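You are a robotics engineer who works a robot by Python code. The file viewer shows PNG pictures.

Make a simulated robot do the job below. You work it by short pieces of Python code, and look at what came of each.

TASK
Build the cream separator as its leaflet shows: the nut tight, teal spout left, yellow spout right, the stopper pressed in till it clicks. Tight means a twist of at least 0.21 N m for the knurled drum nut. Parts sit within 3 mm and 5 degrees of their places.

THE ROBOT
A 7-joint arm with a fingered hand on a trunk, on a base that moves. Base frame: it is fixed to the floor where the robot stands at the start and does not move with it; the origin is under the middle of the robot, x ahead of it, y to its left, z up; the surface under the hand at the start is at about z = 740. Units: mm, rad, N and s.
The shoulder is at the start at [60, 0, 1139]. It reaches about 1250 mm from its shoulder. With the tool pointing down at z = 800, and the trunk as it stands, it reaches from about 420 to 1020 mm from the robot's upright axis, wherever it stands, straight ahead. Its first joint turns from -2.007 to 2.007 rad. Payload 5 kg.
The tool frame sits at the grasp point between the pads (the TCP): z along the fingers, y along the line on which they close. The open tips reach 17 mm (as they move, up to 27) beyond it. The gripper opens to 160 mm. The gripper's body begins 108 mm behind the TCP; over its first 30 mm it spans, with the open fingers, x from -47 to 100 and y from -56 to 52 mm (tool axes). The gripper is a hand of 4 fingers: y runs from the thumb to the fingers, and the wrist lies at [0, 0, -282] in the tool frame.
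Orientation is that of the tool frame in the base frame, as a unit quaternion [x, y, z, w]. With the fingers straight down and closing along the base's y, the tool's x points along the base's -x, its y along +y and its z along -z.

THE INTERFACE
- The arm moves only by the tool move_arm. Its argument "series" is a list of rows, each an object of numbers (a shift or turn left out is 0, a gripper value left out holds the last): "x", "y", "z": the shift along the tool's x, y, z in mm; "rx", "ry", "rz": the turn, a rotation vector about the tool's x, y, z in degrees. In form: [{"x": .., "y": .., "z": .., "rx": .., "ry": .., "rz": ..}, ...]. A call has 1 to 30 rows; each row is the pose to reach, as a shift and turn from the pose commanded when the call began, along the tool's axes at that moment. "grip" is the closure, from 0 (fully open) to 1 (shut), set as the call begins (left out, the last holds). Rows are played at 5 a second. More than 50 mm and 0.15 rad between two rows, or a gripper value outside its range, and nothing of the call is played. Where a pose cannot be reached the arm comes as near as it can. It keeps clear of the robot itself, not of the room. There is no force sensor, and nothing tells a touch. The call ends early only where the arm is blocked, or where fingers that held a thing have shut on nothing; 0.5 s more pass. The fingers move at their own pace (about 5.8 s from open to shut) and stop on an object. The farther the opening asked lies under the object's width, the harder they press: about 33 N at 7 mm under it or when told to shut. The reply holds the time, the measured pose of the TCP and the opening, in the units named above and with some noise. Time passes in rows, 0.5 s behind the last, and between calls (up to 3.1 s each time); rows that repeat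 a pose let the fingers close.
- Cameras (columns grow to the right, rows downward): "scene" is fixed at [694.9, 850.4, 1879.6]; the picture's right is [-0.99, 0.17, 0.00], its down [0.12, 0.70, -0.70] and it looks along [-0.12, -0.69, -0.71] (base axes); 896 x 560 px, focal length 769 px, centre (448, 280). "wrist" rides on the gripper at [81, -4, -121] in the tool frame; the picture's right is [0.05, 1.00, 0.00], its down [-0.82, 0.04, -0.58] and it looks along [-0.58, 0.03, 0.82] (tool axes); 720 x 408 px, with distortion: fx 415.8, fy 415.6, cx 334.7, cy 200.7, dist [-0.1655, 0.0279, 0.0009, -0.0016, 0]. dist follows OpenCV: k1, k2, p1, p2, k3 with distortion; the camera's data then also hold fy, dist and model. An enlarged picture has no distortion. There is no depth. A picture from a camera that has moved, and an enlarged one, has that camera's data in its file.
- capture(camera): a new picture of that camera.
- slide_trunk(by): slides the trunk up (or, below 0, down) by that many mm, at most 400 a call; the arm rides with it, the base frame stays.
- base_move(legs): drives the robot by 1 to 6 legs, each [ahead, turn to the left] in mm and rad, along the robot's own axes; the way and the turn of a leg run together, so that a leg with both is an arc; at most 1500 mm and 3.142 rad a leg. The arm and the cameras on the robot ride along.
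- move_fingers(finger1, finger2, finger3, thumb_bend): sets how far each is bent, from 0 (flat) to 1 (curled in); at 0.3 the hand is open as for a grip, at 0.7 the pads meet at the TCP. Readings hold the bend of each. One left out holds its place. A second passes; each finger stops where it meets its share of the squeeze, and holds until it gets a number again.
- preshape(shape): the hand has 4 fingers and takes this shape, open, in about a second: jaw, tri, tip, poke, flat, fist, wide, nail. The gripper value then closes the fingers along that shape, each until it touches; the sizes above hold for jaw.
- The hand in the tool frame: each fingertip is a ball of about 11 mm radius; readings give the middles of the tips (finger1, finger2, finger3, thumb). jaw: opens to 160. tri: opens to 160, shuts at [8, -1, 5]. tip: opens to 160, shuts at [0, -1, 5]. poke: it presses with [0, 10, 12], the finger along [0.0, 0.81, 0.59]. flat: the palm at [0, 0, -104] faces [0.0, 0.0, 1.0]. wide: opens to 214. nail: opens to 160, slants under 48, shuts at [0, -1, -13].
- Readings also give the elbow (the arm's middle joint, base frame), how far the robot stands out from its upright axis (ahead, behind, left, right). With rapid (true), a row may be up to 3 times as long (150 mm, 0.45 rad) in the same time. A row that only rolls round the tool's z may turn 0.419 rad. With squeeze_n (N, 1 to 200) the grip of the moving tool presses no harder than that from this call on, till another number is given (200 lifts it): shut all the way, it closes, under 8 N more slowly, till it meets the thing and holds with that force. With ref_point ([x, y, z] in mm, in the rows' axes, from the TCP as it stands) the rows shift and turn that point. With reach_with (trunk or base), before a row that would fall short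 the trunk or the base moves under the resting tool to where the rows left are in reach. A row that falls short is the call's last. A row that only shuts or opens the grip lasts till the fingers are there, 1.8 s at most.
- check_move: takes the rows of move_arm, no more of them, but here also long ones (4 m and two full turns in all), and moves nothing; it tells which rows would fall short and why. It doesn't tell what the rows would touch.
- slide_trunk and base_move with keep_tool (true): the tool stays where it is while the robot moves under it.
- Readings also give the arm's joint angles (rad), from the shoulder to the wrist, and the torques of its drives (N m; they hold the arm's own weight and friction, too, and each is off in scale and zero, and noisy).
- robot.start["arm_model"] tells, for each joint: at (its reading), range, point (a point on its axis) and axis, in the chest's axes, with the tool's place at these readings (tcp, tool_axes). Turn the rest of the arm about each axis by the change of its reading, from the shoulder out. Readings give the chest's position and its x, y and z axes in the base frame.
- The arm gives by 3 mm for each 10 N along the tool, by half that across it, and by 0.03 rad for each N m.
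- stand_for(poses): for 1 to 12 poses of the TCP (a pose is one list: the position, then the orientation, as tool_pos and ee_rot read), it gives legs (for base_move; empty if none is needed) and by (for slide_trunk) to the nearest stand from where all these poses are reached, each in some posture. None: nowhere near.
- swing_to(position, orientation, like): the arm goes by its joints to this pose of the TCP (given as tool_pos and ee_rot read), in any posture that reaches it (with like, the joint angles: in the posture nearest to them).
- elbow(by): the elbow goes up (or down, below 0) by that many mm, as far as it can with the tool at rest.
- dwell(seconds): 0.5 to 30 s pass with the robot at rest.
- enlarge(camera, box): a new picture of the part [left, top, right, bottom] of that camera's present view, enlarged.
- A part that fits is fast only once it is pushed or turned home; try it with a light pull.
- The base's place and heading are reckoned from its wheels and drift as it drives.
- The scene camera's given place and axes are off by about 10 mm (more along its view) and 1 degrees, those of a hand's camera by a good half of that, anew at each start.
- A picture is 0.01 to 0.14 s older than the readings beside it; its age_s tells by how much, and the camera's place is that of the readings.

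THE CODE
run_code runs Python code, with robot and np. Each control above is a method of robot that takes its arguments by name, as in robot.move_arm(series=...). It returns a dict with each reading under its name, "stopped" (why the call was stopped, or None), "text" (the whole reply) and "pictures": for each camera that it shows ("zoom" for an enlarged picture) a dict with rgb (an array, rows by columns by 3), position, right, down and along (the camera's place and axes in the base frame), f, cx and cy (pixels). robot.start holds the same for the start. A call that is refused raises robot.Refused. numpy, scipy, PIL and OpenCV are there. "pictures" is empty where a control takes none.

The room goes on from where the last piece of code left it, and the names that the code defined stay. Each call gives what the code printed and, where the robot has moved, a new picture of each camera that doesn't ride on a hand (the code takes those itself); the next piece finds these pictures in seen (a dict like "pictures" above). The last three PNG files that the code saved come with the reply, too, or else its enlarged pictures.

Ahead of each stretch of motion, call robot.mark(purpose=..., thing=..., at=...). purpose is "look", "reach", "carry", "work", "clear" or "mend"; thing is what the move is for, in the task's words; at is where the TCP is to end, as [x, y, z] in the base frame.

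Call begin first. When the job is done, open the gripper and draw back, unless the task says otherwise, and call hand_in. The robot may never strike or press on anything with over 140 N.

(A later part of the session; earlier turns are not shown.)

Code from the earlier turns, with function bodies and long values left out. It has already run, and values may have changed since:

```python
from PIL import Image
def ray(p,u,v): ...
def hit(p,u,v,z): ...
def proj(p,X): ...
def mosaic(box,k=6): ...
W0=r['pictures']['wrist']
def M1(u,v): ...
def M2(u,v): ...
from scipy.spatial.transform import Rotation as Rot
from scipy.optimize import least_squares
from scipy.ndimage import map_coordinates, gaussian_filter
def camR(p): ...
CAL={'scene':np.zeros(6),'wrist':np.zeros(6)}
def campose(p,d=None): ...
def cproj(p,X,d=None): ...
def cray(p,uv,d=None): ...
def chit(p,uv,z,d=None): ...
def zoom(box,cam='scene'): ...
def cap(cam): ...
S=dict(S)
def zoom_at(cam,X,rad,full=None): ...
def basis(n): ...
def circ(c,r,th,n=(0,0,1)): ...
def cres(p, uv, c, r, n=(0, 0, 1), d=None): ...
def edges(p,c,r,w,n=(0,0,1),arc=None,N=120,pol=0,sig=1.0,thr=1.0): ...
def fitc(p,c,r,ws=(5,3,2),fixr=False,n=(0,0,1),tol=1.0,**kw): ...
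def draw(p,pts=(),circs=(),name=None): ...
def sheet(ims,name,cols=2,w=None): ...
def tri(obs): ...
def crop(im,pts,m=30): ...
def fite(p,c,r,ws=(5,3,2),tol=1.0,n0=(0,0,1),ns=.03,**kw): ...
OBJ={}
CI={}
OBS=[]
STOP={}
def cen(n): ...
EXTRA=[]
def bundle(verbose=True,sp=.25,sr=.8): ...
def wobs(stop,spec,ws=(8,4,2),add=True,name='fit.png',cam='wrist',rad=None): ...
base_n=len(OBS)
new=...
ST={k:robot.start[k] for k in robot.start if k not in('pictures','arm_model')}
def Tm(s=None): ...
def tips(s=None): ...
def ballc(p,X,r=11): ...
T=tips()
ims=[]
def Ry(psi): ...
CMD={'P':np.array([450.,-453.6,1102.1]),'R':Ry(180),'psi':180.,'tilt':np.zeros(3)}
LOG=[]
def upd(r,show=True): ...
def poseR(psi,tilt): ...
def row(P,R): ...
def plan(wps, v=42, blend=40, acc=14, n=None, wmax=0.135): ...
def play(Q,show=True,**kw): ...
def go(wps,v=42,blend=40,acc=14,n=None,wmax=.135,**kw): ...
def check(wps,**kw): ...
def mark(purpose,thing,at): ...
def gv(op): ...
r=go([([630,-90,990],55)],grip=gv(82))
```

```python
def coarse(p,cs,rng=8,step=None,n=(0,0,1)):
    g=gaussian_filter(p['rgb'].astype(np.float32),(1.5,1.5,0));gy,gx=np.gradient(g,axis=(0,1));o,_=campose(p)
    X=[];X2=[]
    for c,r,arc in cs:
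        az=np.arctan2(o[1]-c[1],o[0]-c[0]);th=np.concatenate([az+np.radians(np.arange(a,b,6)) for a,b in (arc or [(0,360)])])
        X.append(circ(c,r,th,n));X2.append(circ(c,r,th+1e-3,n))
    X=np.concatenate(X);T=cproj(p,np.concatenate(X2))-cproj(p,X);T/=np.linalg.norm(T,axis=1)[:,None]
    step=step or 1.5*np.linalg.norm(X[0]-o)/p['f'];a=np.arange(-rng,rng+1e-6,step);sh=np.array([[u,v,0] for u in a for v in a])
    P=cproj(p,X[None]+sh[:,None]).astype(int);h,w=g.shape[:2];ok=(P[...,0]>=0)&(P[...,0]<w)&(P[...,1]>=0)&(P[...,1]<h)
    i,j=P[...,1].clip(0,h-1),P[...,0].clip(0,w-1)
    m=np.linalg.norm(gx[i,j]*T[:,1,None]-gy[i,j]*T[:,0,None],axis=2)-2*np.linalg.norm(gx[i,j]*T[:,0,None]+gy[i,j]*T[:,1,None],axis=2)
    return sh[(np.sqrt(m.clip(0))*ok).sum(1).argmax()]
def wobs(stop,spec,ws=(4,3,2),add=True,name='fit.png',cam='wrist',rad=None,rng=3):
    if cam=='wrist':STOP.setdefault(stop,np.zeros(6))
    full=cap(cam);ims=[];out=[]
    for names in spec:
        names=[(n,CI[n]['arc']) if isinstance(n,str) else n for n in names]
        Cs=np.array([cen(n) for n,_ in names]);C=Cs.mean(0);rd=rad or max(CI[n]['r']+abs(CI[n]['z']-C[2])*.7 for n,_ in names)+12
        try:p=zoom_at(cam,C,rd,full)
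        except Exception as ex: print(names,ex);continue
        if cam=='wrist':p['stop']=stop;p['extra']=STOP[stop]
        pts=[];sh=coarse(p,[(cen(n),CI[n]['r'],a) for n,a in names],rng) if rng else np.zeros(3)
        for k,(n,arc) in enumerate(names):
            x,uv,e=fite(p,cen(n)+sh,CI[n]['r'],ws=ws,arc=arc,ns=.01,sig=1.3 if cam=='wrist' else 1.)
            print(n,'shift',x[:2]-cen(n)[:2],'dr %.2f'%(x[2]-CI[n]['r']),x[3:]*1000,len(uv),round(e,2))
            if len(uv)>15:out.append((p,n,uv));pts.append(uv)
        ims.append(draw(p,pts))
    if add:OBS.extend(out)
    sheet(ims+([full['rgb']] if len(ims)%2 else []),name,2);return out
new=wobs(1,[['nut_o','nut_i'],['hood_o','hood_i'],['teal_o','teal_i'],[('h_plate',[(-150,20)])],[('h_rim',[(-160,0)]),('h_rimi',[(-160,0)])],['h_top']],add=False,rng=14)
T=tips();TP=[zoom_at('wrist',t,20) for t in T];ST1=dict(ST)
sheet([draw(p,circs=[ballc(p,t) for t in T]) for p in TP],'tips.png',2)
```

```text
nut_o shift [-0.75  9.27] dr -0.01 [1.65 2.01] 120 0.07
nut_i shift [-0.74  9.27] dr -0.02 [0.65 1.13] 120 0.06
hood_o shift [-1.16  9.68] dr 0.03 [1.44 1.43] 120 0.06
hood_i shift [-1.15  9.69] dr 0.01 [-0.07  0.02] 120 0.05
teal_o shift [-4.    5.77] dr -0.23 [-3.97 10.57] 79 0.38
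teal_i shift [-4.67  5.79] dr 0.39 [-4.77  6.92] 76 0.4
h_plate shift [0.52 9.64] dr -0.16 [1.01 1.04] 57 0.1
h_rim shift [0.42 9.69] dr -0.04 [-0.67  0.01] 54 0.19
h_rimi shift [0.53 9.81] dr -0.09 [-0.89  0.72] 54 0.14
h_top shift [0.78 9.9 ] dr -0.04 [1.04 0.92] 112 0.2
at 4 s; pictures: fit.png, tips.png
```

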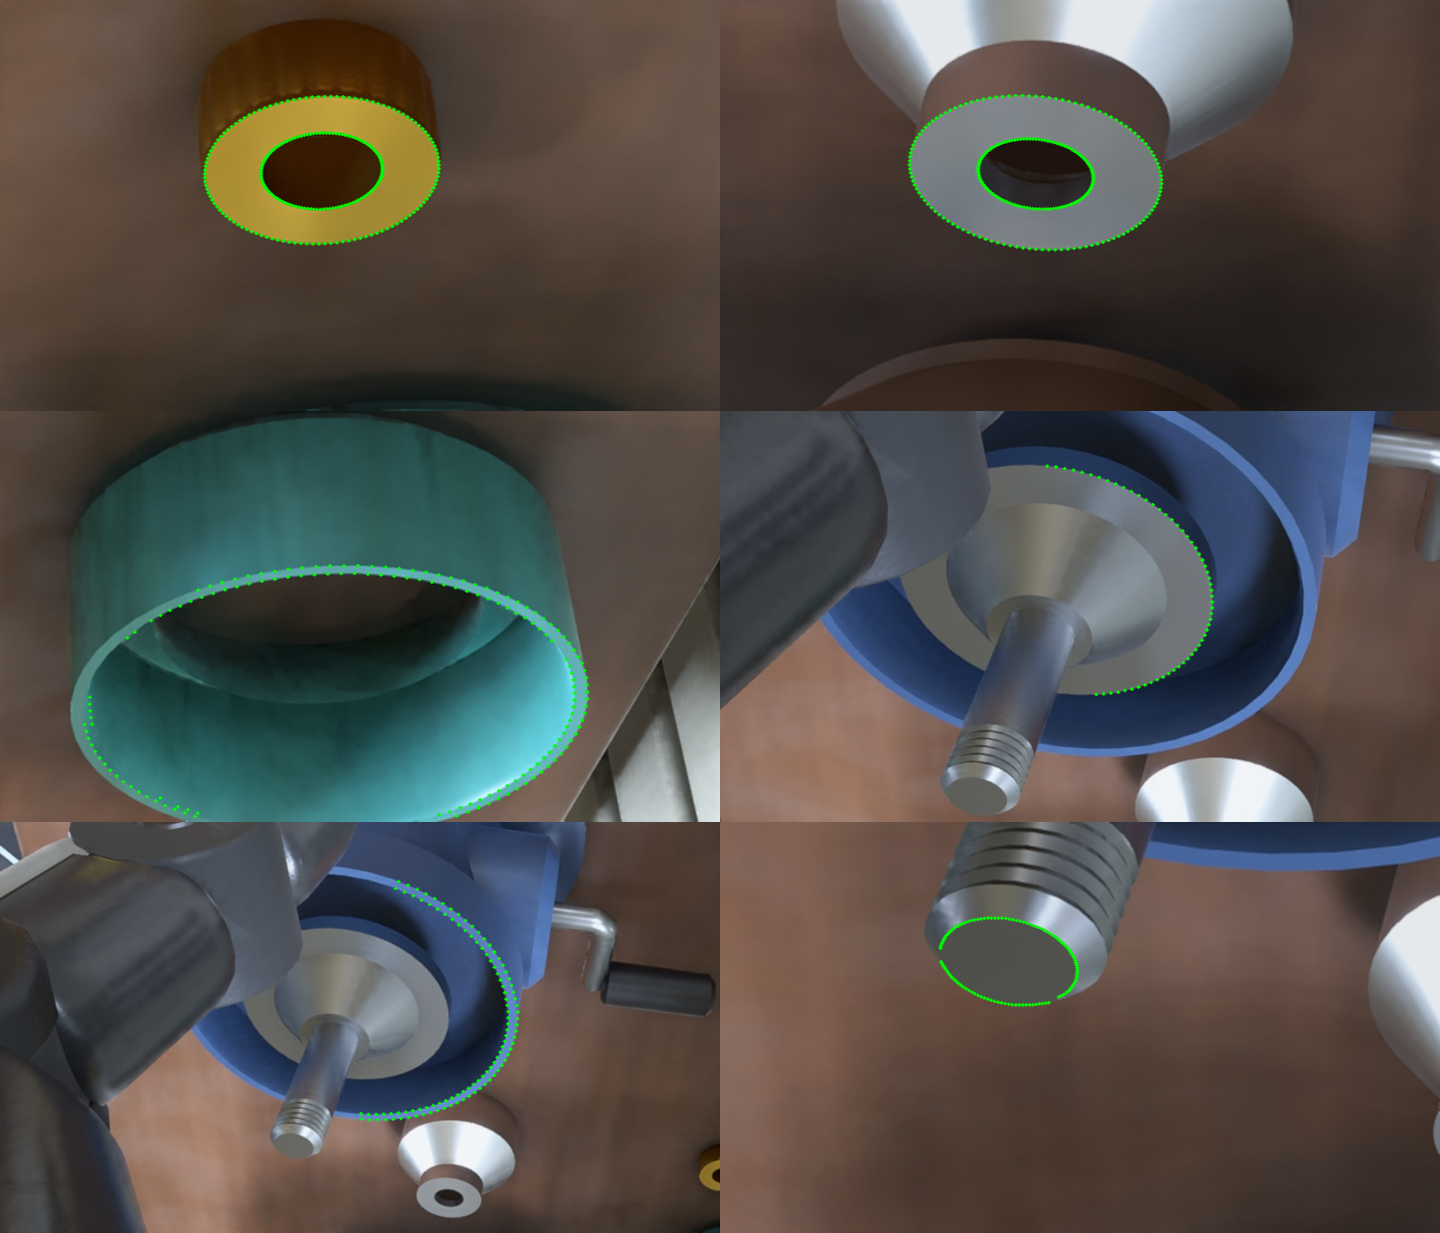

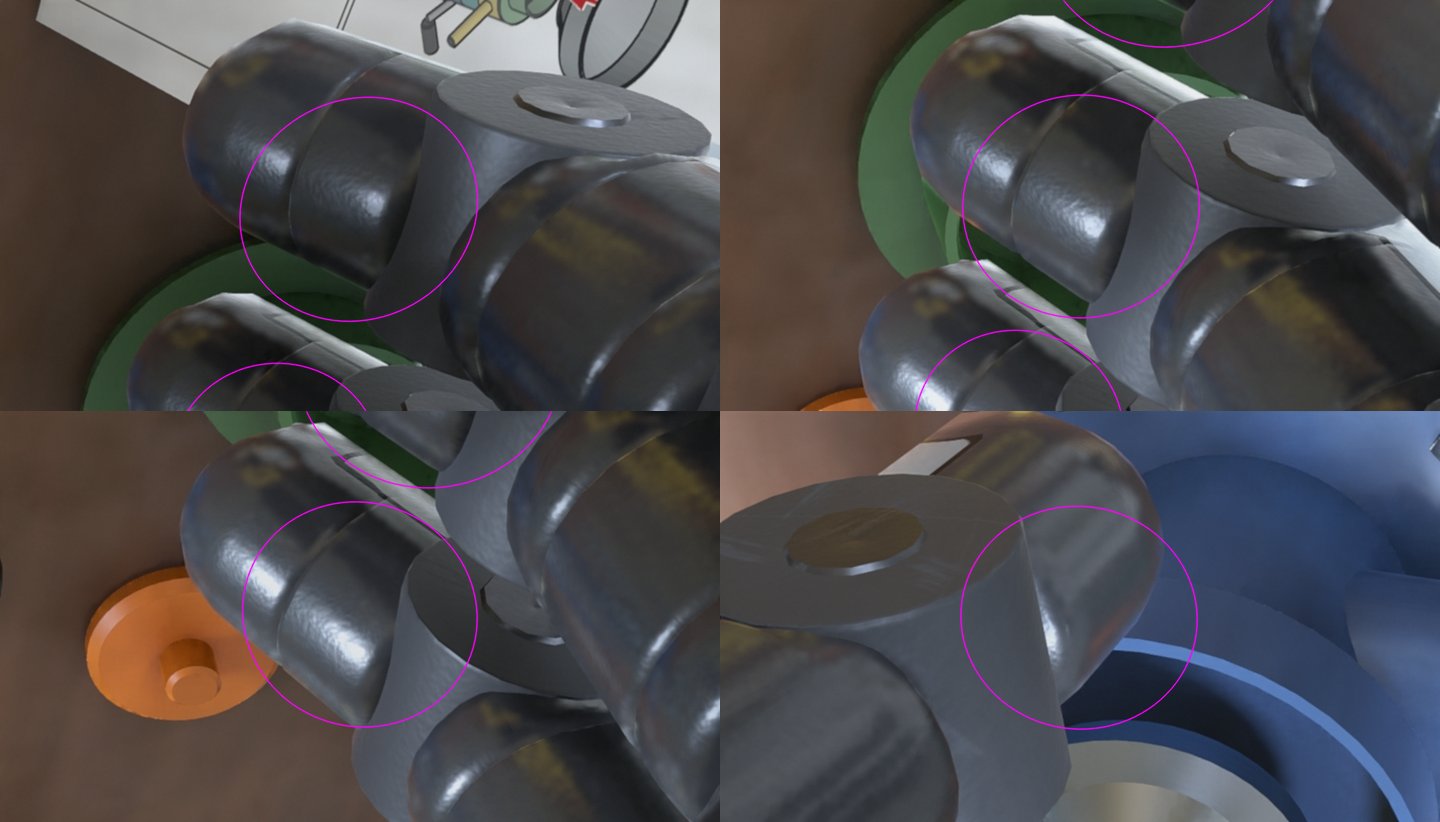

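```python
OBS.extend([o for o in new if not o[1].startswith('teal')])
bundle(False)
new=wobs(1,[['teal_o','teal_i'],['float_k']],add=False,rng=7)
bundle(True)
TS=zoom_at('scene',T.mean(0)+[-10,10,10],60)
sheet([draw(p,circs=[ballc(p,t) for t in T]) for p in TP+[TS]],'tips.png',2)
```

```text
scene [  5.54   4.64 -16.68   1.83  -6.57  14.63] sd [5.01 3.28 5.9  0.44 2.99 3.05]
wrist [ 2.99  2.05  3.36  0.32 -6.34 -3.76] sd [1.22 2.67 3.81 0.68 2.54 3.5 ]
worst [(np.float64(9.7), ('scene', None, 'w2_i', 67)), (np.float64(6.6), ('scene', None, 'float_k', 49)), (np.float64(5.8), ('wrist', 0, 'green_i', 58)), (np.float64(5.2), ('wrist', 0, 'h_rimi', 55)), (np.float64(3.8), ('scene', None, 'yel_i', 55)), (np.float64(3.8), 'ps')]
teal_o shift [-2.44 -3.53] dr -0.76 [3.16 9.29] 70 0.42
teal_i shift [-4.15 -3.06] dr 1.02 [-1.12 -0.58] 96 0.21
float_k shift [ 1.6  -0.64] dr -0.13 [-0.25  1.27] 106 0.36
scene [  5.56   4.92 -16.7    1.82  -6.56  14.64] sd [5.01 3.28 5.91 0.44 2.99 3.04]
wrist [ 2.96  1.81  3.6   0.32 -6.34 -3.75] sd [1.22 2.67 3.81 0.68 2.54 3.5 ]
worst [(np.float64(8.9), ('scene', None, 'w2_i', 67)), (np.float64(6.6), ('scene', None, 'float_k', 49)), (np.float64(5.8), ('wrist', 0, 'green_i', 58)), (np.float64(5.2), ('wrist', 0, 'h_rimi', 55)), (np.float64(4.0), ('scene', None, 'w2_r', 60)), (np.float64(3.9), 'ps')]
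stop 0 [ 0.   -0.03  0.04 -0.64 -0.67  0.57]
stop 1 [ 0.01  0.03 -0.03  0.64  0.59 -0.62]
house [ 468.85 -155.27] [0.9  0.97] h_rim r62.70 z867.1(4.5) | h_rimi r59.43 z867.1(4.5) | h_plate r37.50 z868.1(4.5) | h_cone r26.21 z868.1(4.5) | h_top r6.03 z930.8(4.5)
nut [ 471.23 -466.12] [0.89 0.85] nut_o r16.19 z743.7(4.6) | nut_i r8.40 z743.7(4.6)
hood [ 343.21 -348.87] [1.01 1.27] hood_o r19.24 z784.2(4.6) | hood_i r8.79 z784.2(4.6) | hood_s r36.43 z755.9(4.6)
float [ 575.83 -367.9 ] [ 3.46 36.59] float_k r6.52 z766.0(33.2) | float_t r26.00 z753.0(33.6)
green [ 679.89 -299.12] [0.33 0.36] green_o r44.44 z773.0(4.6) | green_i r41.29 z773.0(4.6)
teal [ 419.26 -594.99] [ 7.68 40.45] teal_o r63.09 z768.1(31.0) | teal_i r59.93 z768.1(31.0)
bowl [ 231.05 -481.87] [60. 60.] bowl_i r98.57 z825.0(60.0)
yel [635.12 138.57] [ 2.77 25.28] yel_o r62.81 z773.5(38.5) | yel_i r59.59 z773.5(38.5)
stop [653.38 -46.25] [ 2.06 39.93] stop_t r10.13 z863.1(44.8)
sock [653.46 -46.32] [ 1.99 38.07] sock_t r15.13 z774.3(46.4)
w1 [700.72   0.8 ] [ 1.41 17.09] w1_r r29.47 z753.0(22.1) | w1_i r8.89 z769.4(21.8)
w2 [755.57  58.95] [ 2.1  15.97] w2_r r29.45 z753.0(22.1) | w2_i r8.90 z769.4(21.8)
w3 [870.68 178.87] [ 4.2 13.7] w3_r r29.47 z753.0(22.1) | w3_i r8.88 z769.4(21.8)
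red [814.45 121.66] [ 4.09 21.77] red_r r29.31 z757.5(32.7) | red_o r13.16 z781.8(32.0) | red_i r8.83 z781.8(32.0)
at 4 s; pictures: fit.png, tips.png
```

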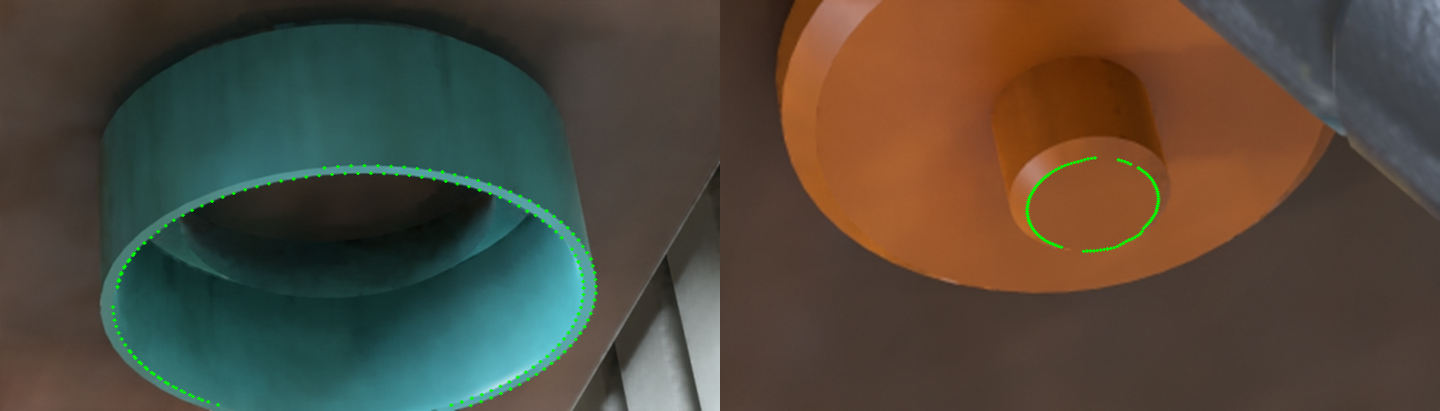

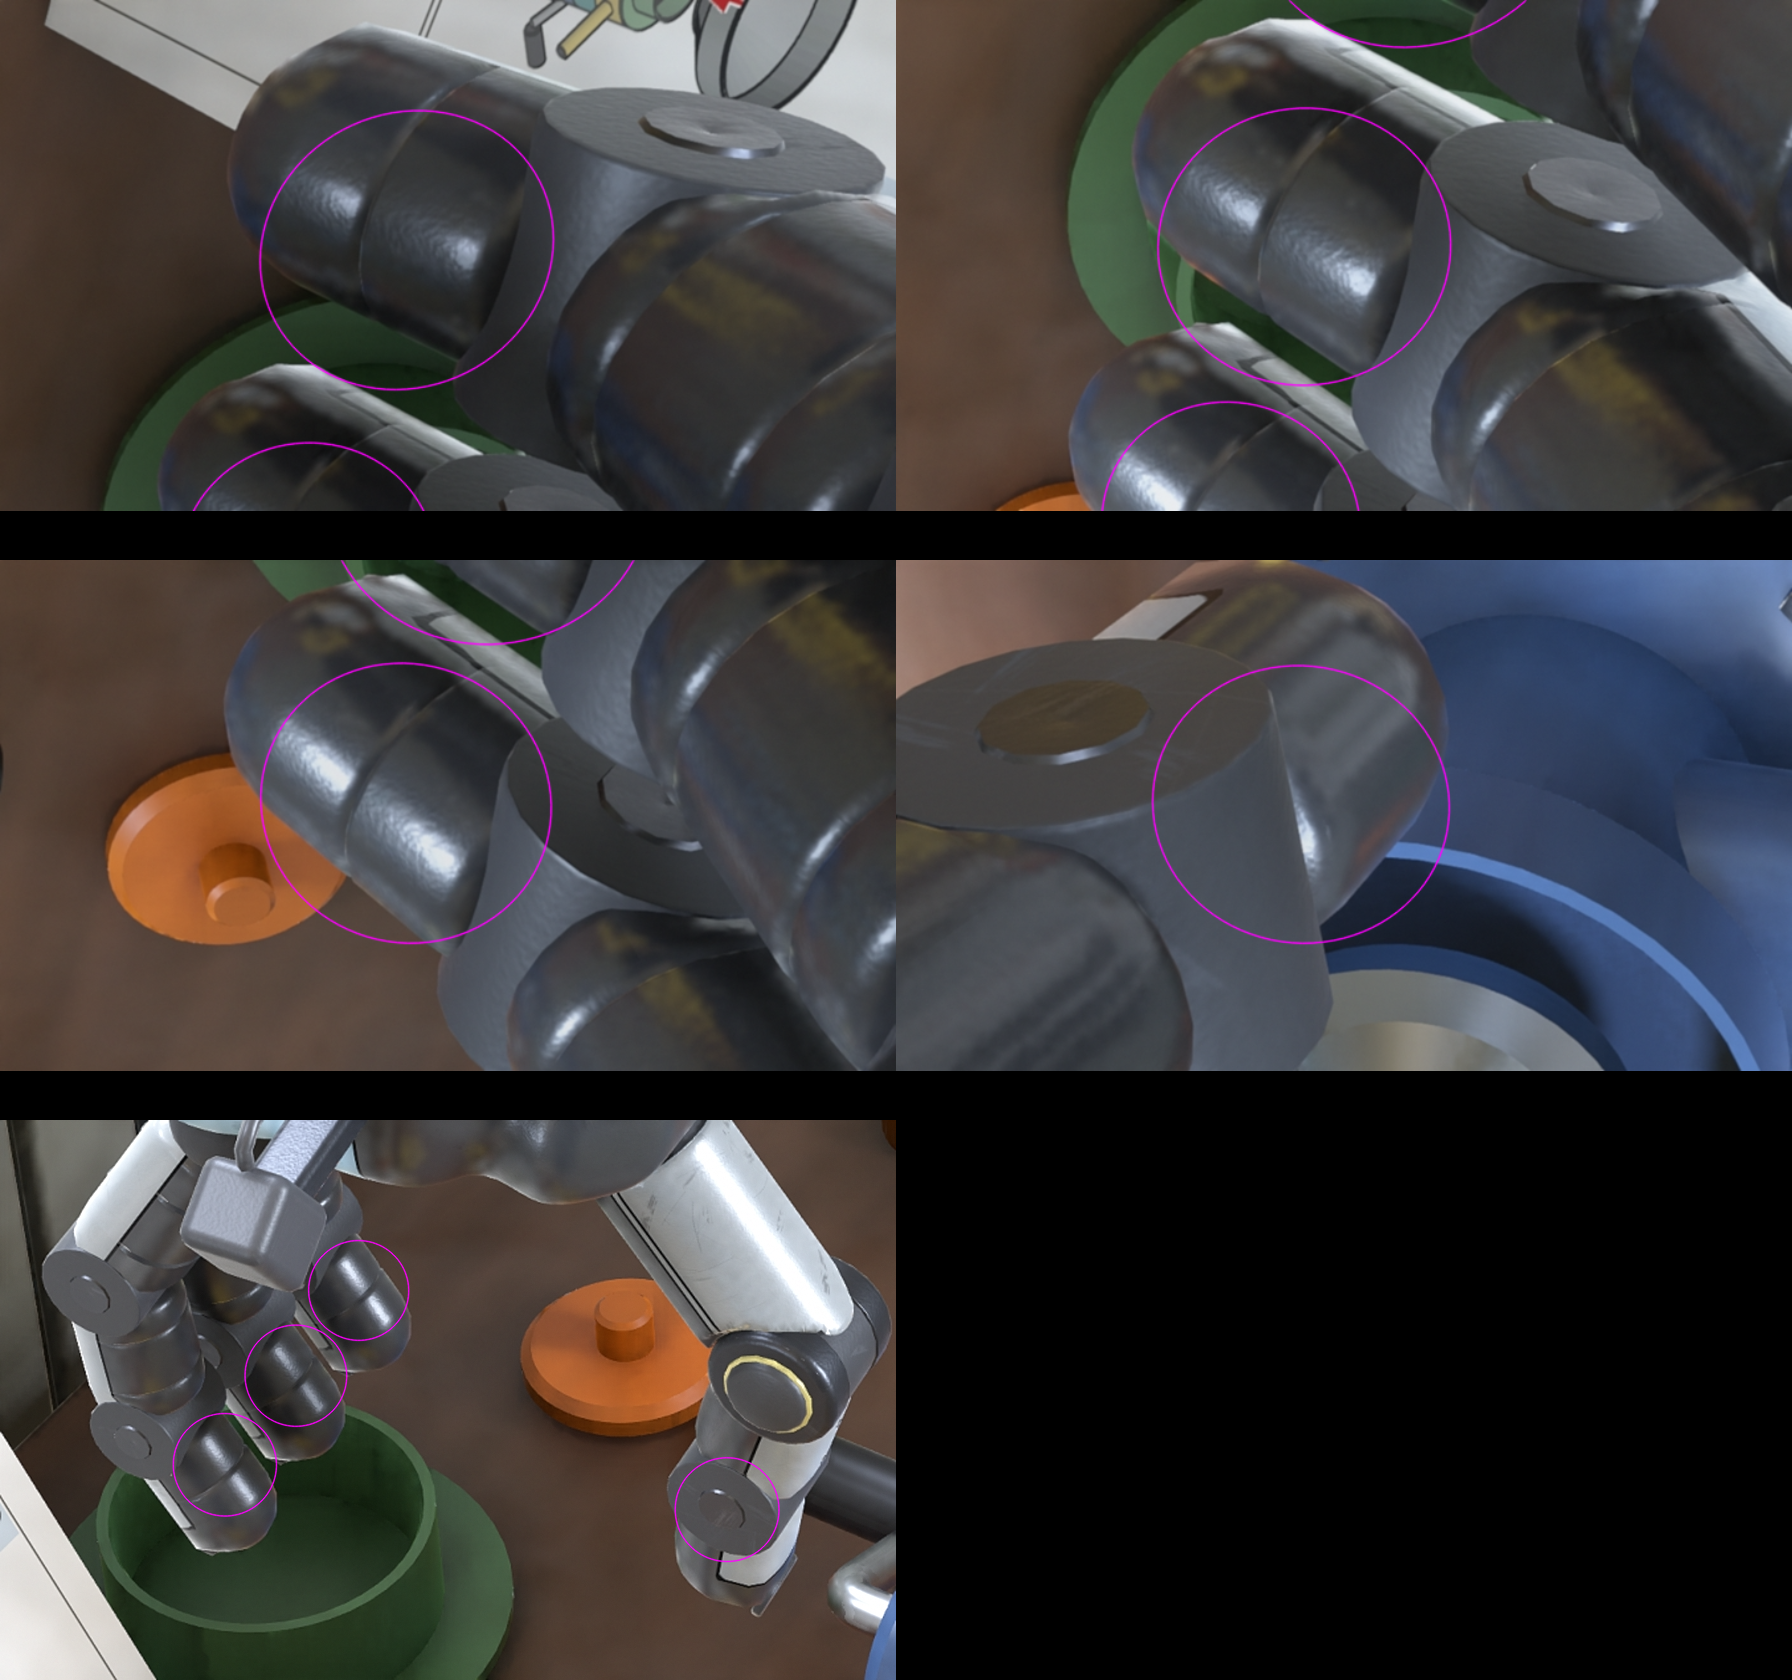

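```python
OBS.extend([o for o in new if o[1] in('teal_i','float_k')])
P_,R_=Tm();RC=R_.T@camR(TP[0]);PC=R_.T@(TP[0]['position']-P_);print(PC,RC)
P0_,R0_=Tm(robot.start);print(R0_.T@(W0['position']-P0_),R0_.T@camR(W0))
ZOFF=[-8.]
EXTRA.append((['wrist'],lambda w:((RC@w[:3])[2]-ZOFF[0])/.3,'zoff'))
bundle(False);bundle(False)
sheet([draw(p,circs=[ballc(p,t) for t in T]) for p in TP+[TS]],'tips.png',2)
```

```text
[  83.35   -5.51 -120.47] [[ 0.05 -0.81 -0.58]
 [ 1.    0.04  0.03]
 [-0.   -0.58  0.81]]
[  80.41   -3.18 -122.09] [[ 0.05 -0.82 -0.58]
 [ 1.    0.04  0.03]
 [-0.   -0.58  0.82]]
scene [  4.97  -1.42 -25.57   1.91  -6.14  14.85] sd [5.   1.31 4.55 0.42 2.98 3.03]
wrist [ 2.96  7.21 -4.63  0.17 -6.46 -3.22] sd [1.22 0.92 0.69 0.66 2.53 3.49]
worst [(np.float64(9.1), ('scene', None, 'w2_i', 67)), (np.float64(8.2), ('wrist', 1, 'float_k', 53)), (np.float64(7.7), ('scene', None, 'float_k', 49)), (np.float64(5.9), ('wrist', 0, 'green_i', 58)), (np.float64(5.3), ('wrist', 0, 'h_rimi', 55)), (np.float64(5.3), 'pw')]
scene [  4.9   -1.48 -25.32   1.91  -6.11  14.87] sd [5.   1.31 4.55 0.42 2.98 3.03]
wrist [ 2.99  7.25 -4.61  0.17 -6.47 -3.19] sd [1.22 0.92 0.69 0.66 2.53 3.49]
worst [(np.float64(9.1), ('scene', None, 'w2_i', 67)), (np.float64(8.2), ('wrist', 1, 'float_k', 53)), (np.float64(7.7), ('scene', None, 'float_k', 49)), (np.float64(5.9), ('wrist', 0, 'green_i', 58)), (np.float64(5.3), ('wrist', 0, 'h_rimi', 55)), (np.float64(5.3), 'pw')]
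at 4 s; pictures: tips.png
```

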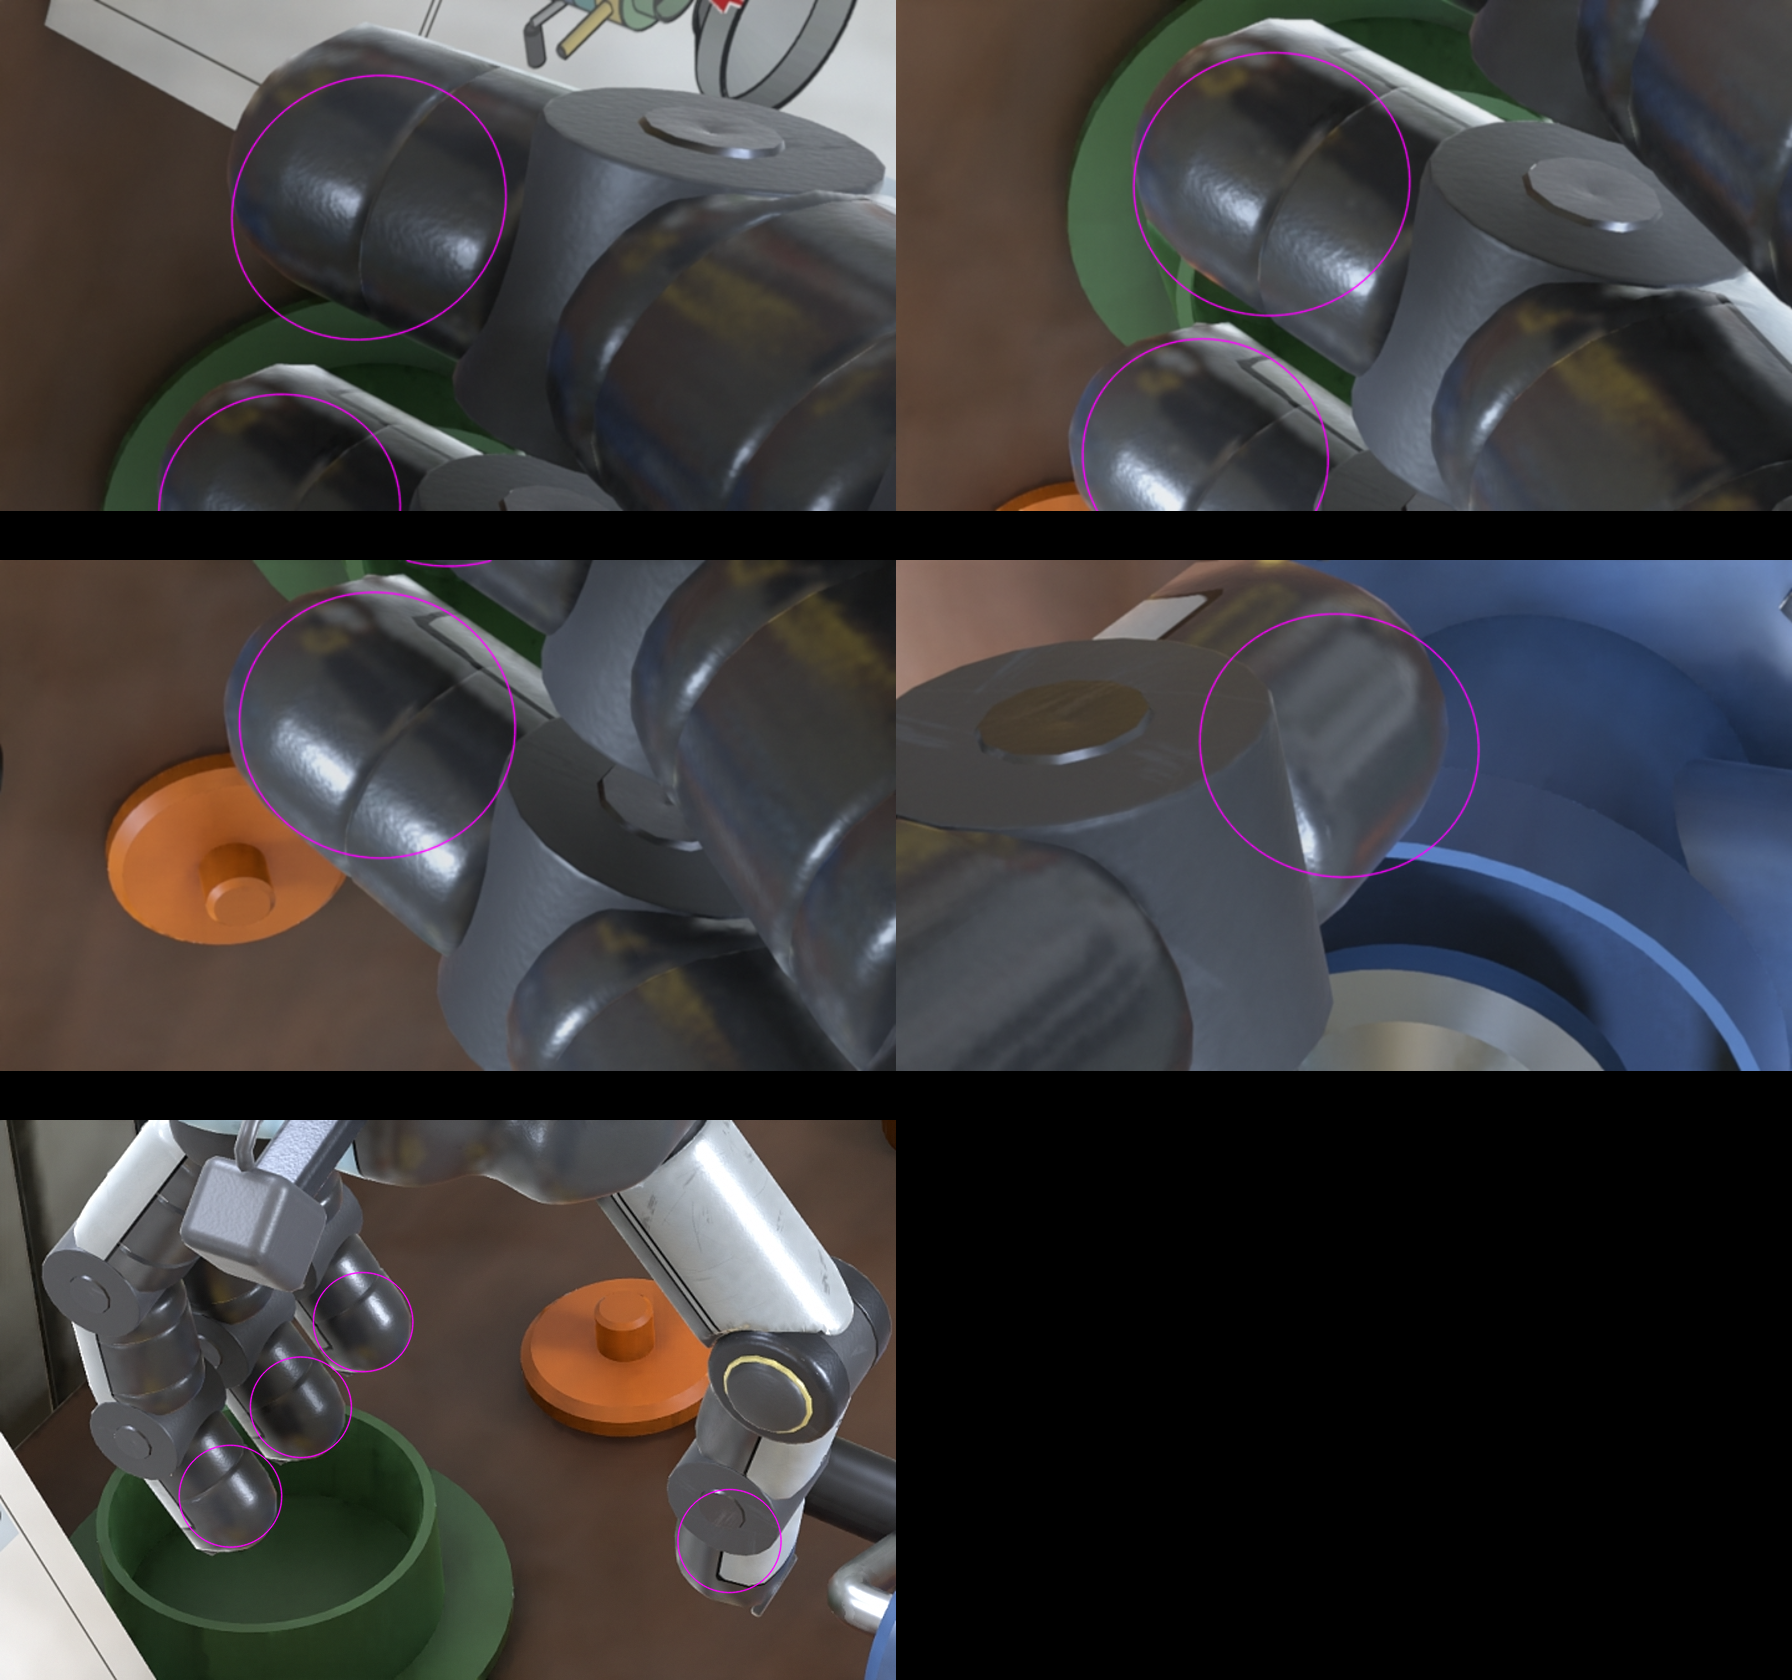

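```python
CAMLOG=[(dict(robot.start),W0,np.array([450.,-453.6,1102.1]),Ry(180)),(ST1,TP[0],CMD['P'].copy(),CMD['R'].copy())]
def camlog():
    w=cap('wrist');CAMLOG.append((dict(ST),w,CMD['P'].copy(),CMD['R'].copy()));P_,R_=Tm()
    print('cam in read tool',R_.T@(w['position']-P_),Rot.from_matrix(R_.T@camR(w)@RC.T).as_rotvec()*1000,'in cmd tool',CMD['R'].T@(w['position']-CMD['P']),Rot.from_matrix(CMD['R'].T@camR(w)@RC.T).as_rotvec()*1000)
    return w
for s,w,P,R in CAMLOG:print(R.T@(w['position']-P),Rot.from_matrix(R.T@camR(w)@RC.T).as_rotvec()*1000,Rot.from_matrix(Tm(s)[1].T@camR(w)@RC.T).as_rotvec()*1000)
bundle(True,1.2,2)
go([([703,4,950],49),([703,4,830],49)],blend=60)
Image.fromarray(camlog()['rgb']).save('w.png')
```

```text
[  80.4   -3.3 -122.1] [ 0.48  4.55 -0.55] [-1.52  4.55  1.45]
[  83.59   -4.94 -119.7 ] [ 0.07 -4.47  4.02] [0. 0. 0.]
scene [  4.68  -2.57 -22.15   1.68  -6.21  14.88] sd [5.1  2.54 9.47 0.44 3.03 3.08]
wrist [ 3.16  7.59 -4.36  0.15 -6.23 -3.13] sd [1.61 1.73 1.26 1.43 2.79 3.65]
worst [(np.float64(9.0), ('scene', None, 'w2_i', 67)), (np.float64(8.2), ('wrist', 1, 'float_k', 53)), (np.float64(7.7), ('scene', None, 'float_k', 49)), (np.float64(5.7), ('wrist', 0, 'green_i', 58)), (np.float64(5.6), 'pw'), (np.float64(5.2), ('wrist', 0, 'h_rimi', 55))]
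stop 0 [ 0.19 -0.    0.33 -0.9  -0.88  0.51]
stop 1 [ 0.09  0.31  0.06  0.91  0.37 -0.77]
house [ 469.27 -155.35] [1.57 1.62] h_rim r62.59 z877.4(2.3) | h_rimi r59.33 z877.4(2.3) | h_plate r37.43 z878.5(2.3) | h_cone r26.18 z878.4(2.3) | h_top r6.02 z941.0(1.9)
nut [ 471.53 -465.62] [1.67 1.61] nut_o r16.16 z754.3(3.1) | nut_i r8.39 z754.3(3.1)
hood [ 343.7  -348.64] [2.25 1.59] hood_o r19.21 z794.6(2.8) | hood_i r8.78 z794.6(2.8) | hood_s r36.38 z766.3(3.0)
float [ 574.85 -380.2 ] [1.11 1.18] float_k r6.56 z765.1(3.0) | float_t r26.23 z752.0(3.1)
green [ 679.98 -299.  ] [1.03 1.  ] green_o r44.38 z783.5(2.9) | green_i r41.23 z783.5(2.9)
teal [ 421.47 -584.18] [2.19 2.34] teal_o r62.57 z786.3(2.9) | teal_i r59.41 z786.3(2.9)
bowl [ 231.05 -481.87] [60. 60.] bowl_i r98.57 z825.0(60.0)
yel [635.01 132.51] [ 2.87 25.44] yel_o r63.21 z775.4(38.5) | yel_i r59.96 z775.5(38.5)
stop [653.57 -47.56] [ 2.24 39.91] stop_t r10.13 z872.3(44.8)
sock [653.48 -51.31] [ 2.17 38.07] sock_t r15.19 z779.0(46.4)
w1 [700.97  -6.91] [ 1.67 17.17] w1_r r29.68 z753.8(22.1) | w1_i r8.95 z770.3(21.8)
w2 [756.25  51.64] [ 2.33 16.13] w2_r r29.66 z753.9(22.1) | w2_i r8.96 z770.3(21.8)
w3 [872.24 172.36] [ 4.4  14.09] w3_r r29.68 z753.8(22.1) | w3_i r8.94 z770.3(21.8)
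red [815.47 115.46] [ 4.23 21.96] red_r r29.50 z759.4(32.7) | red_o r13.24 z783.8(32.0) | red_i r8.89 z783.8(32.0)
t 6.6 pos [702.1   3.6 828.3] err [-0.9 -0.4 -1.7] rot err mrad [-2.65  0.99 -1.29] open 82.0 stopped None
   q [0.103, 0.737, 0.143, 1.861, -0.187, 0.559, 0.876] tq [-0.87, -38.56, 1.88, -10.78, 0.08, -0.14, -0.08] 
   tips [[29.7, 51.8, 6.7], [0.0, 50.9, 5.6], [-30.0, 51.9, 5.9], [0.2, -54.1, 4.2]] bend [0.5, 0.5, 0.5, 0.49]
cam in read tool [  82.69   -5.24 -122.52] [ 0.61  4.88 -2.35] in cmd tool [  82.12   -5.67 -120.6 ] [-0.38  2.23 -1.06]
at 7 s; pictures: scene, w.png
```

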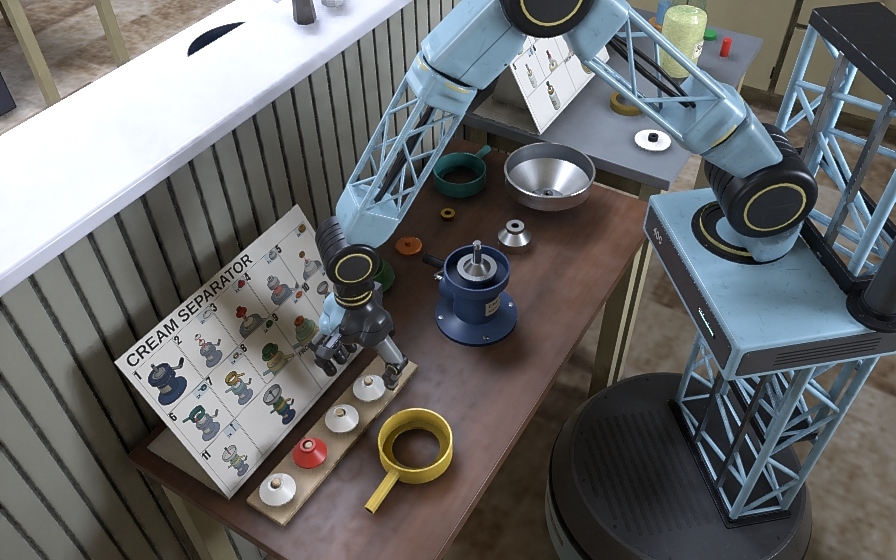

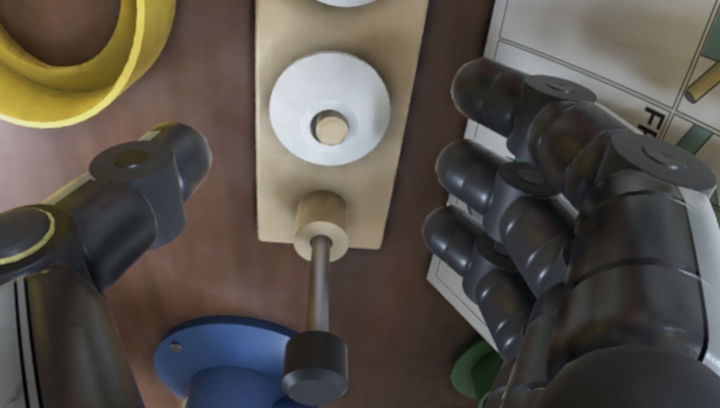

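```python
def lift(ob,dz):
    ns=[n for n in CI if CI[n]['ob']==ob];o,_=campose(S);c=cen(ns[0]);k=1+dz/(c[2]-o[2])
    OBJ[ob]=(o+(c-o)*k)[:2]
    for n in ns:CI[n]['z']=o[2]+(CI[n]['z']-o[2])*k;CI[n]['r']*=k
for ob,dz in [('w1',11),('w2',11),('w3',11),('red',5.5),('yel',11),('sock',3),('stop',0)]:lift(ob,dz)
ST2=dict(ST)
new=wobs(2,[[('w1_r',None),('w1_i',[(-110,110)])],[('sock_t',[(-130,130)])],['stop_t'],[('yel_o',None),('yel_i',None)]],add=False,rng=9,ws=(7,4,2))
```

```text
w1_r shift [-2.43 -0.38] dr 0.91 [-2.18 -1.66] 110 0.29
w1_i shift [-2.55 -0.71] dr 0.33 [-2.76  2.38] 74 0.15
sock_t shift [-2.86 -2.71] dr 0.36 [-0.04  0.33] 85 0.23
stop_t shift [-3.61 -4.88] dr 0.26 [-0.22 -0.98] 113 0.21
yel_o shift [-2.68 -0.47] dr 0.63 [ 2.85 -2.33] 47 0.25
yel_i shift [-2.76 -0.45] dr 0.63 [ 1.08 -1.9 ] 39 0.29
at 7 s; pictures: fit.png
```

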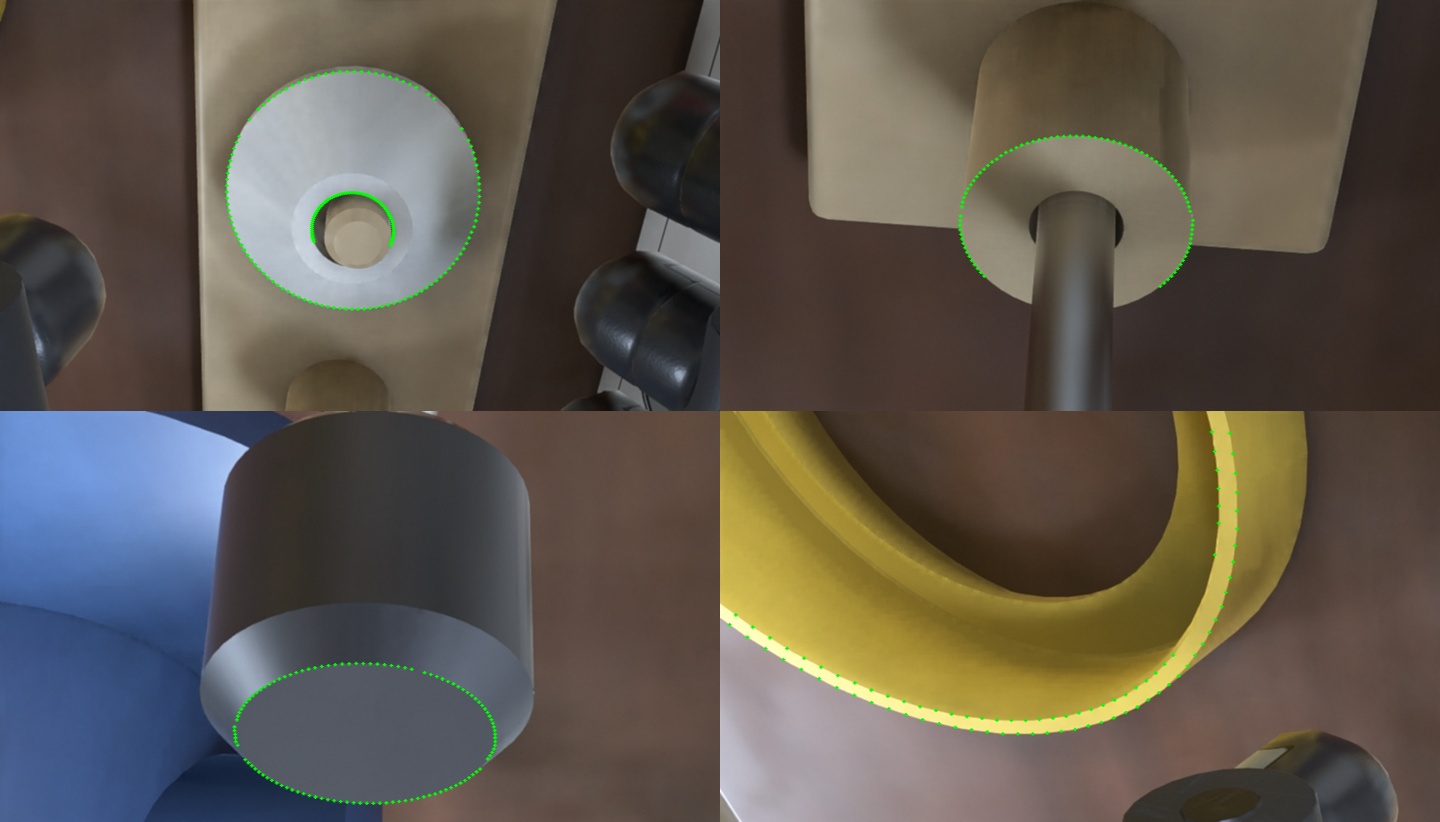

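```python
OBS.extend(new)
RK=(Rot.from_rotvec([0,.003,0]).as_matrix()@RC);PK=np.array([81.5,-4.3,-121.3])
CAL['K']=CAL['wrist'].copy()
def intool(p):
    q={k:v for k,v in p.items() if k not in('extra','stop')};q.update(cam='K',position=PK,right=RK[:,0],down=RK[:,1],along=RK[:,2]);return q
FULLK=intool(cap('wrist'))
TT=np.array([[30,51.8,6.3],[0,51.7,6.2],[-30,51.8,6.2],[0,-54,4]])
TP2=[intool(zoom_at('wrist',t,20,FULLK)) for t in TT]
def arcfit(p,c,r,a0,a1,ws=(14,6,3)):
    g=gaussian_filter(p['rgb'].astype(np.float32),(1.5,1.5,0));c=np.array(c,float)
    for w in ws:
        th=np.radians(np.arange(a0,a1,3));Nn=np.stack([np.cos(th),-np.sin(th)],1);s=np.arange(-w,w+.01,.25)
        Q=c+Nn[:,None]*(r+s)[None,:,None]-.5
        val=np.stack([map_coordinates(g[...,ch],[Q[...,1],Q[...,0]],order=1,mode='nearest') for ch in range(3)],-1)
        dv=val[:,4:]-val[:,:-4];dv=dv-.6*dv.mean(2,keepdims=True)
        uv=c+Nn*(r+s[2:-2][np.linalg.norm(dv,axis=2).argmax(1)])[:,None]
        x=least_squares(lambda x:np.r_[np.linalg.norm(uv-x[:2],axis=1)-x[2],(x[2]-r)*.3],[*c,r],loss='soft_l1').x;c,r=x[:2],x[2]
    return uv[np.abs(np.linalg.norm(uv-c,axis=1)-r)<2],c,r
ims=[];BALL=[]
for p,t,(a0,a1),off in zip(TP2,TT,[(125,235),(125,232),(120,225),(-35,70)],[(-10,-32),(-10,-20),(-15,-12),(-18,-28)]):
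    c=cproj(p,t);r=10.4*p['f']/((t-campose(p)[0])@RK[:,2])
    uv,c2,r2=arcfit(p,c+off,r,a0,a1);print(c,r,c2,r2);BALL.append((p,t,uv));ims.append(draw(p,[uv],[ballc(p,t)]))
sheet(ims,'tips.png',2)
```

```text
[355.09 211.02] 102.72489484414815 [351.71 200.9 ] 104.07340181859183
[357.78 207.91] 105.1399264611438 [351.4 207.4] 104.2520276716475
[358.15 204.29] 105.42023074373797 [363.73 211.88] 118.1851733050249
[362.49 208.9 ] 105.26394552498908 [345.36 197.72] 113.88497988101182
at 7 s; pictures: tips.png
```

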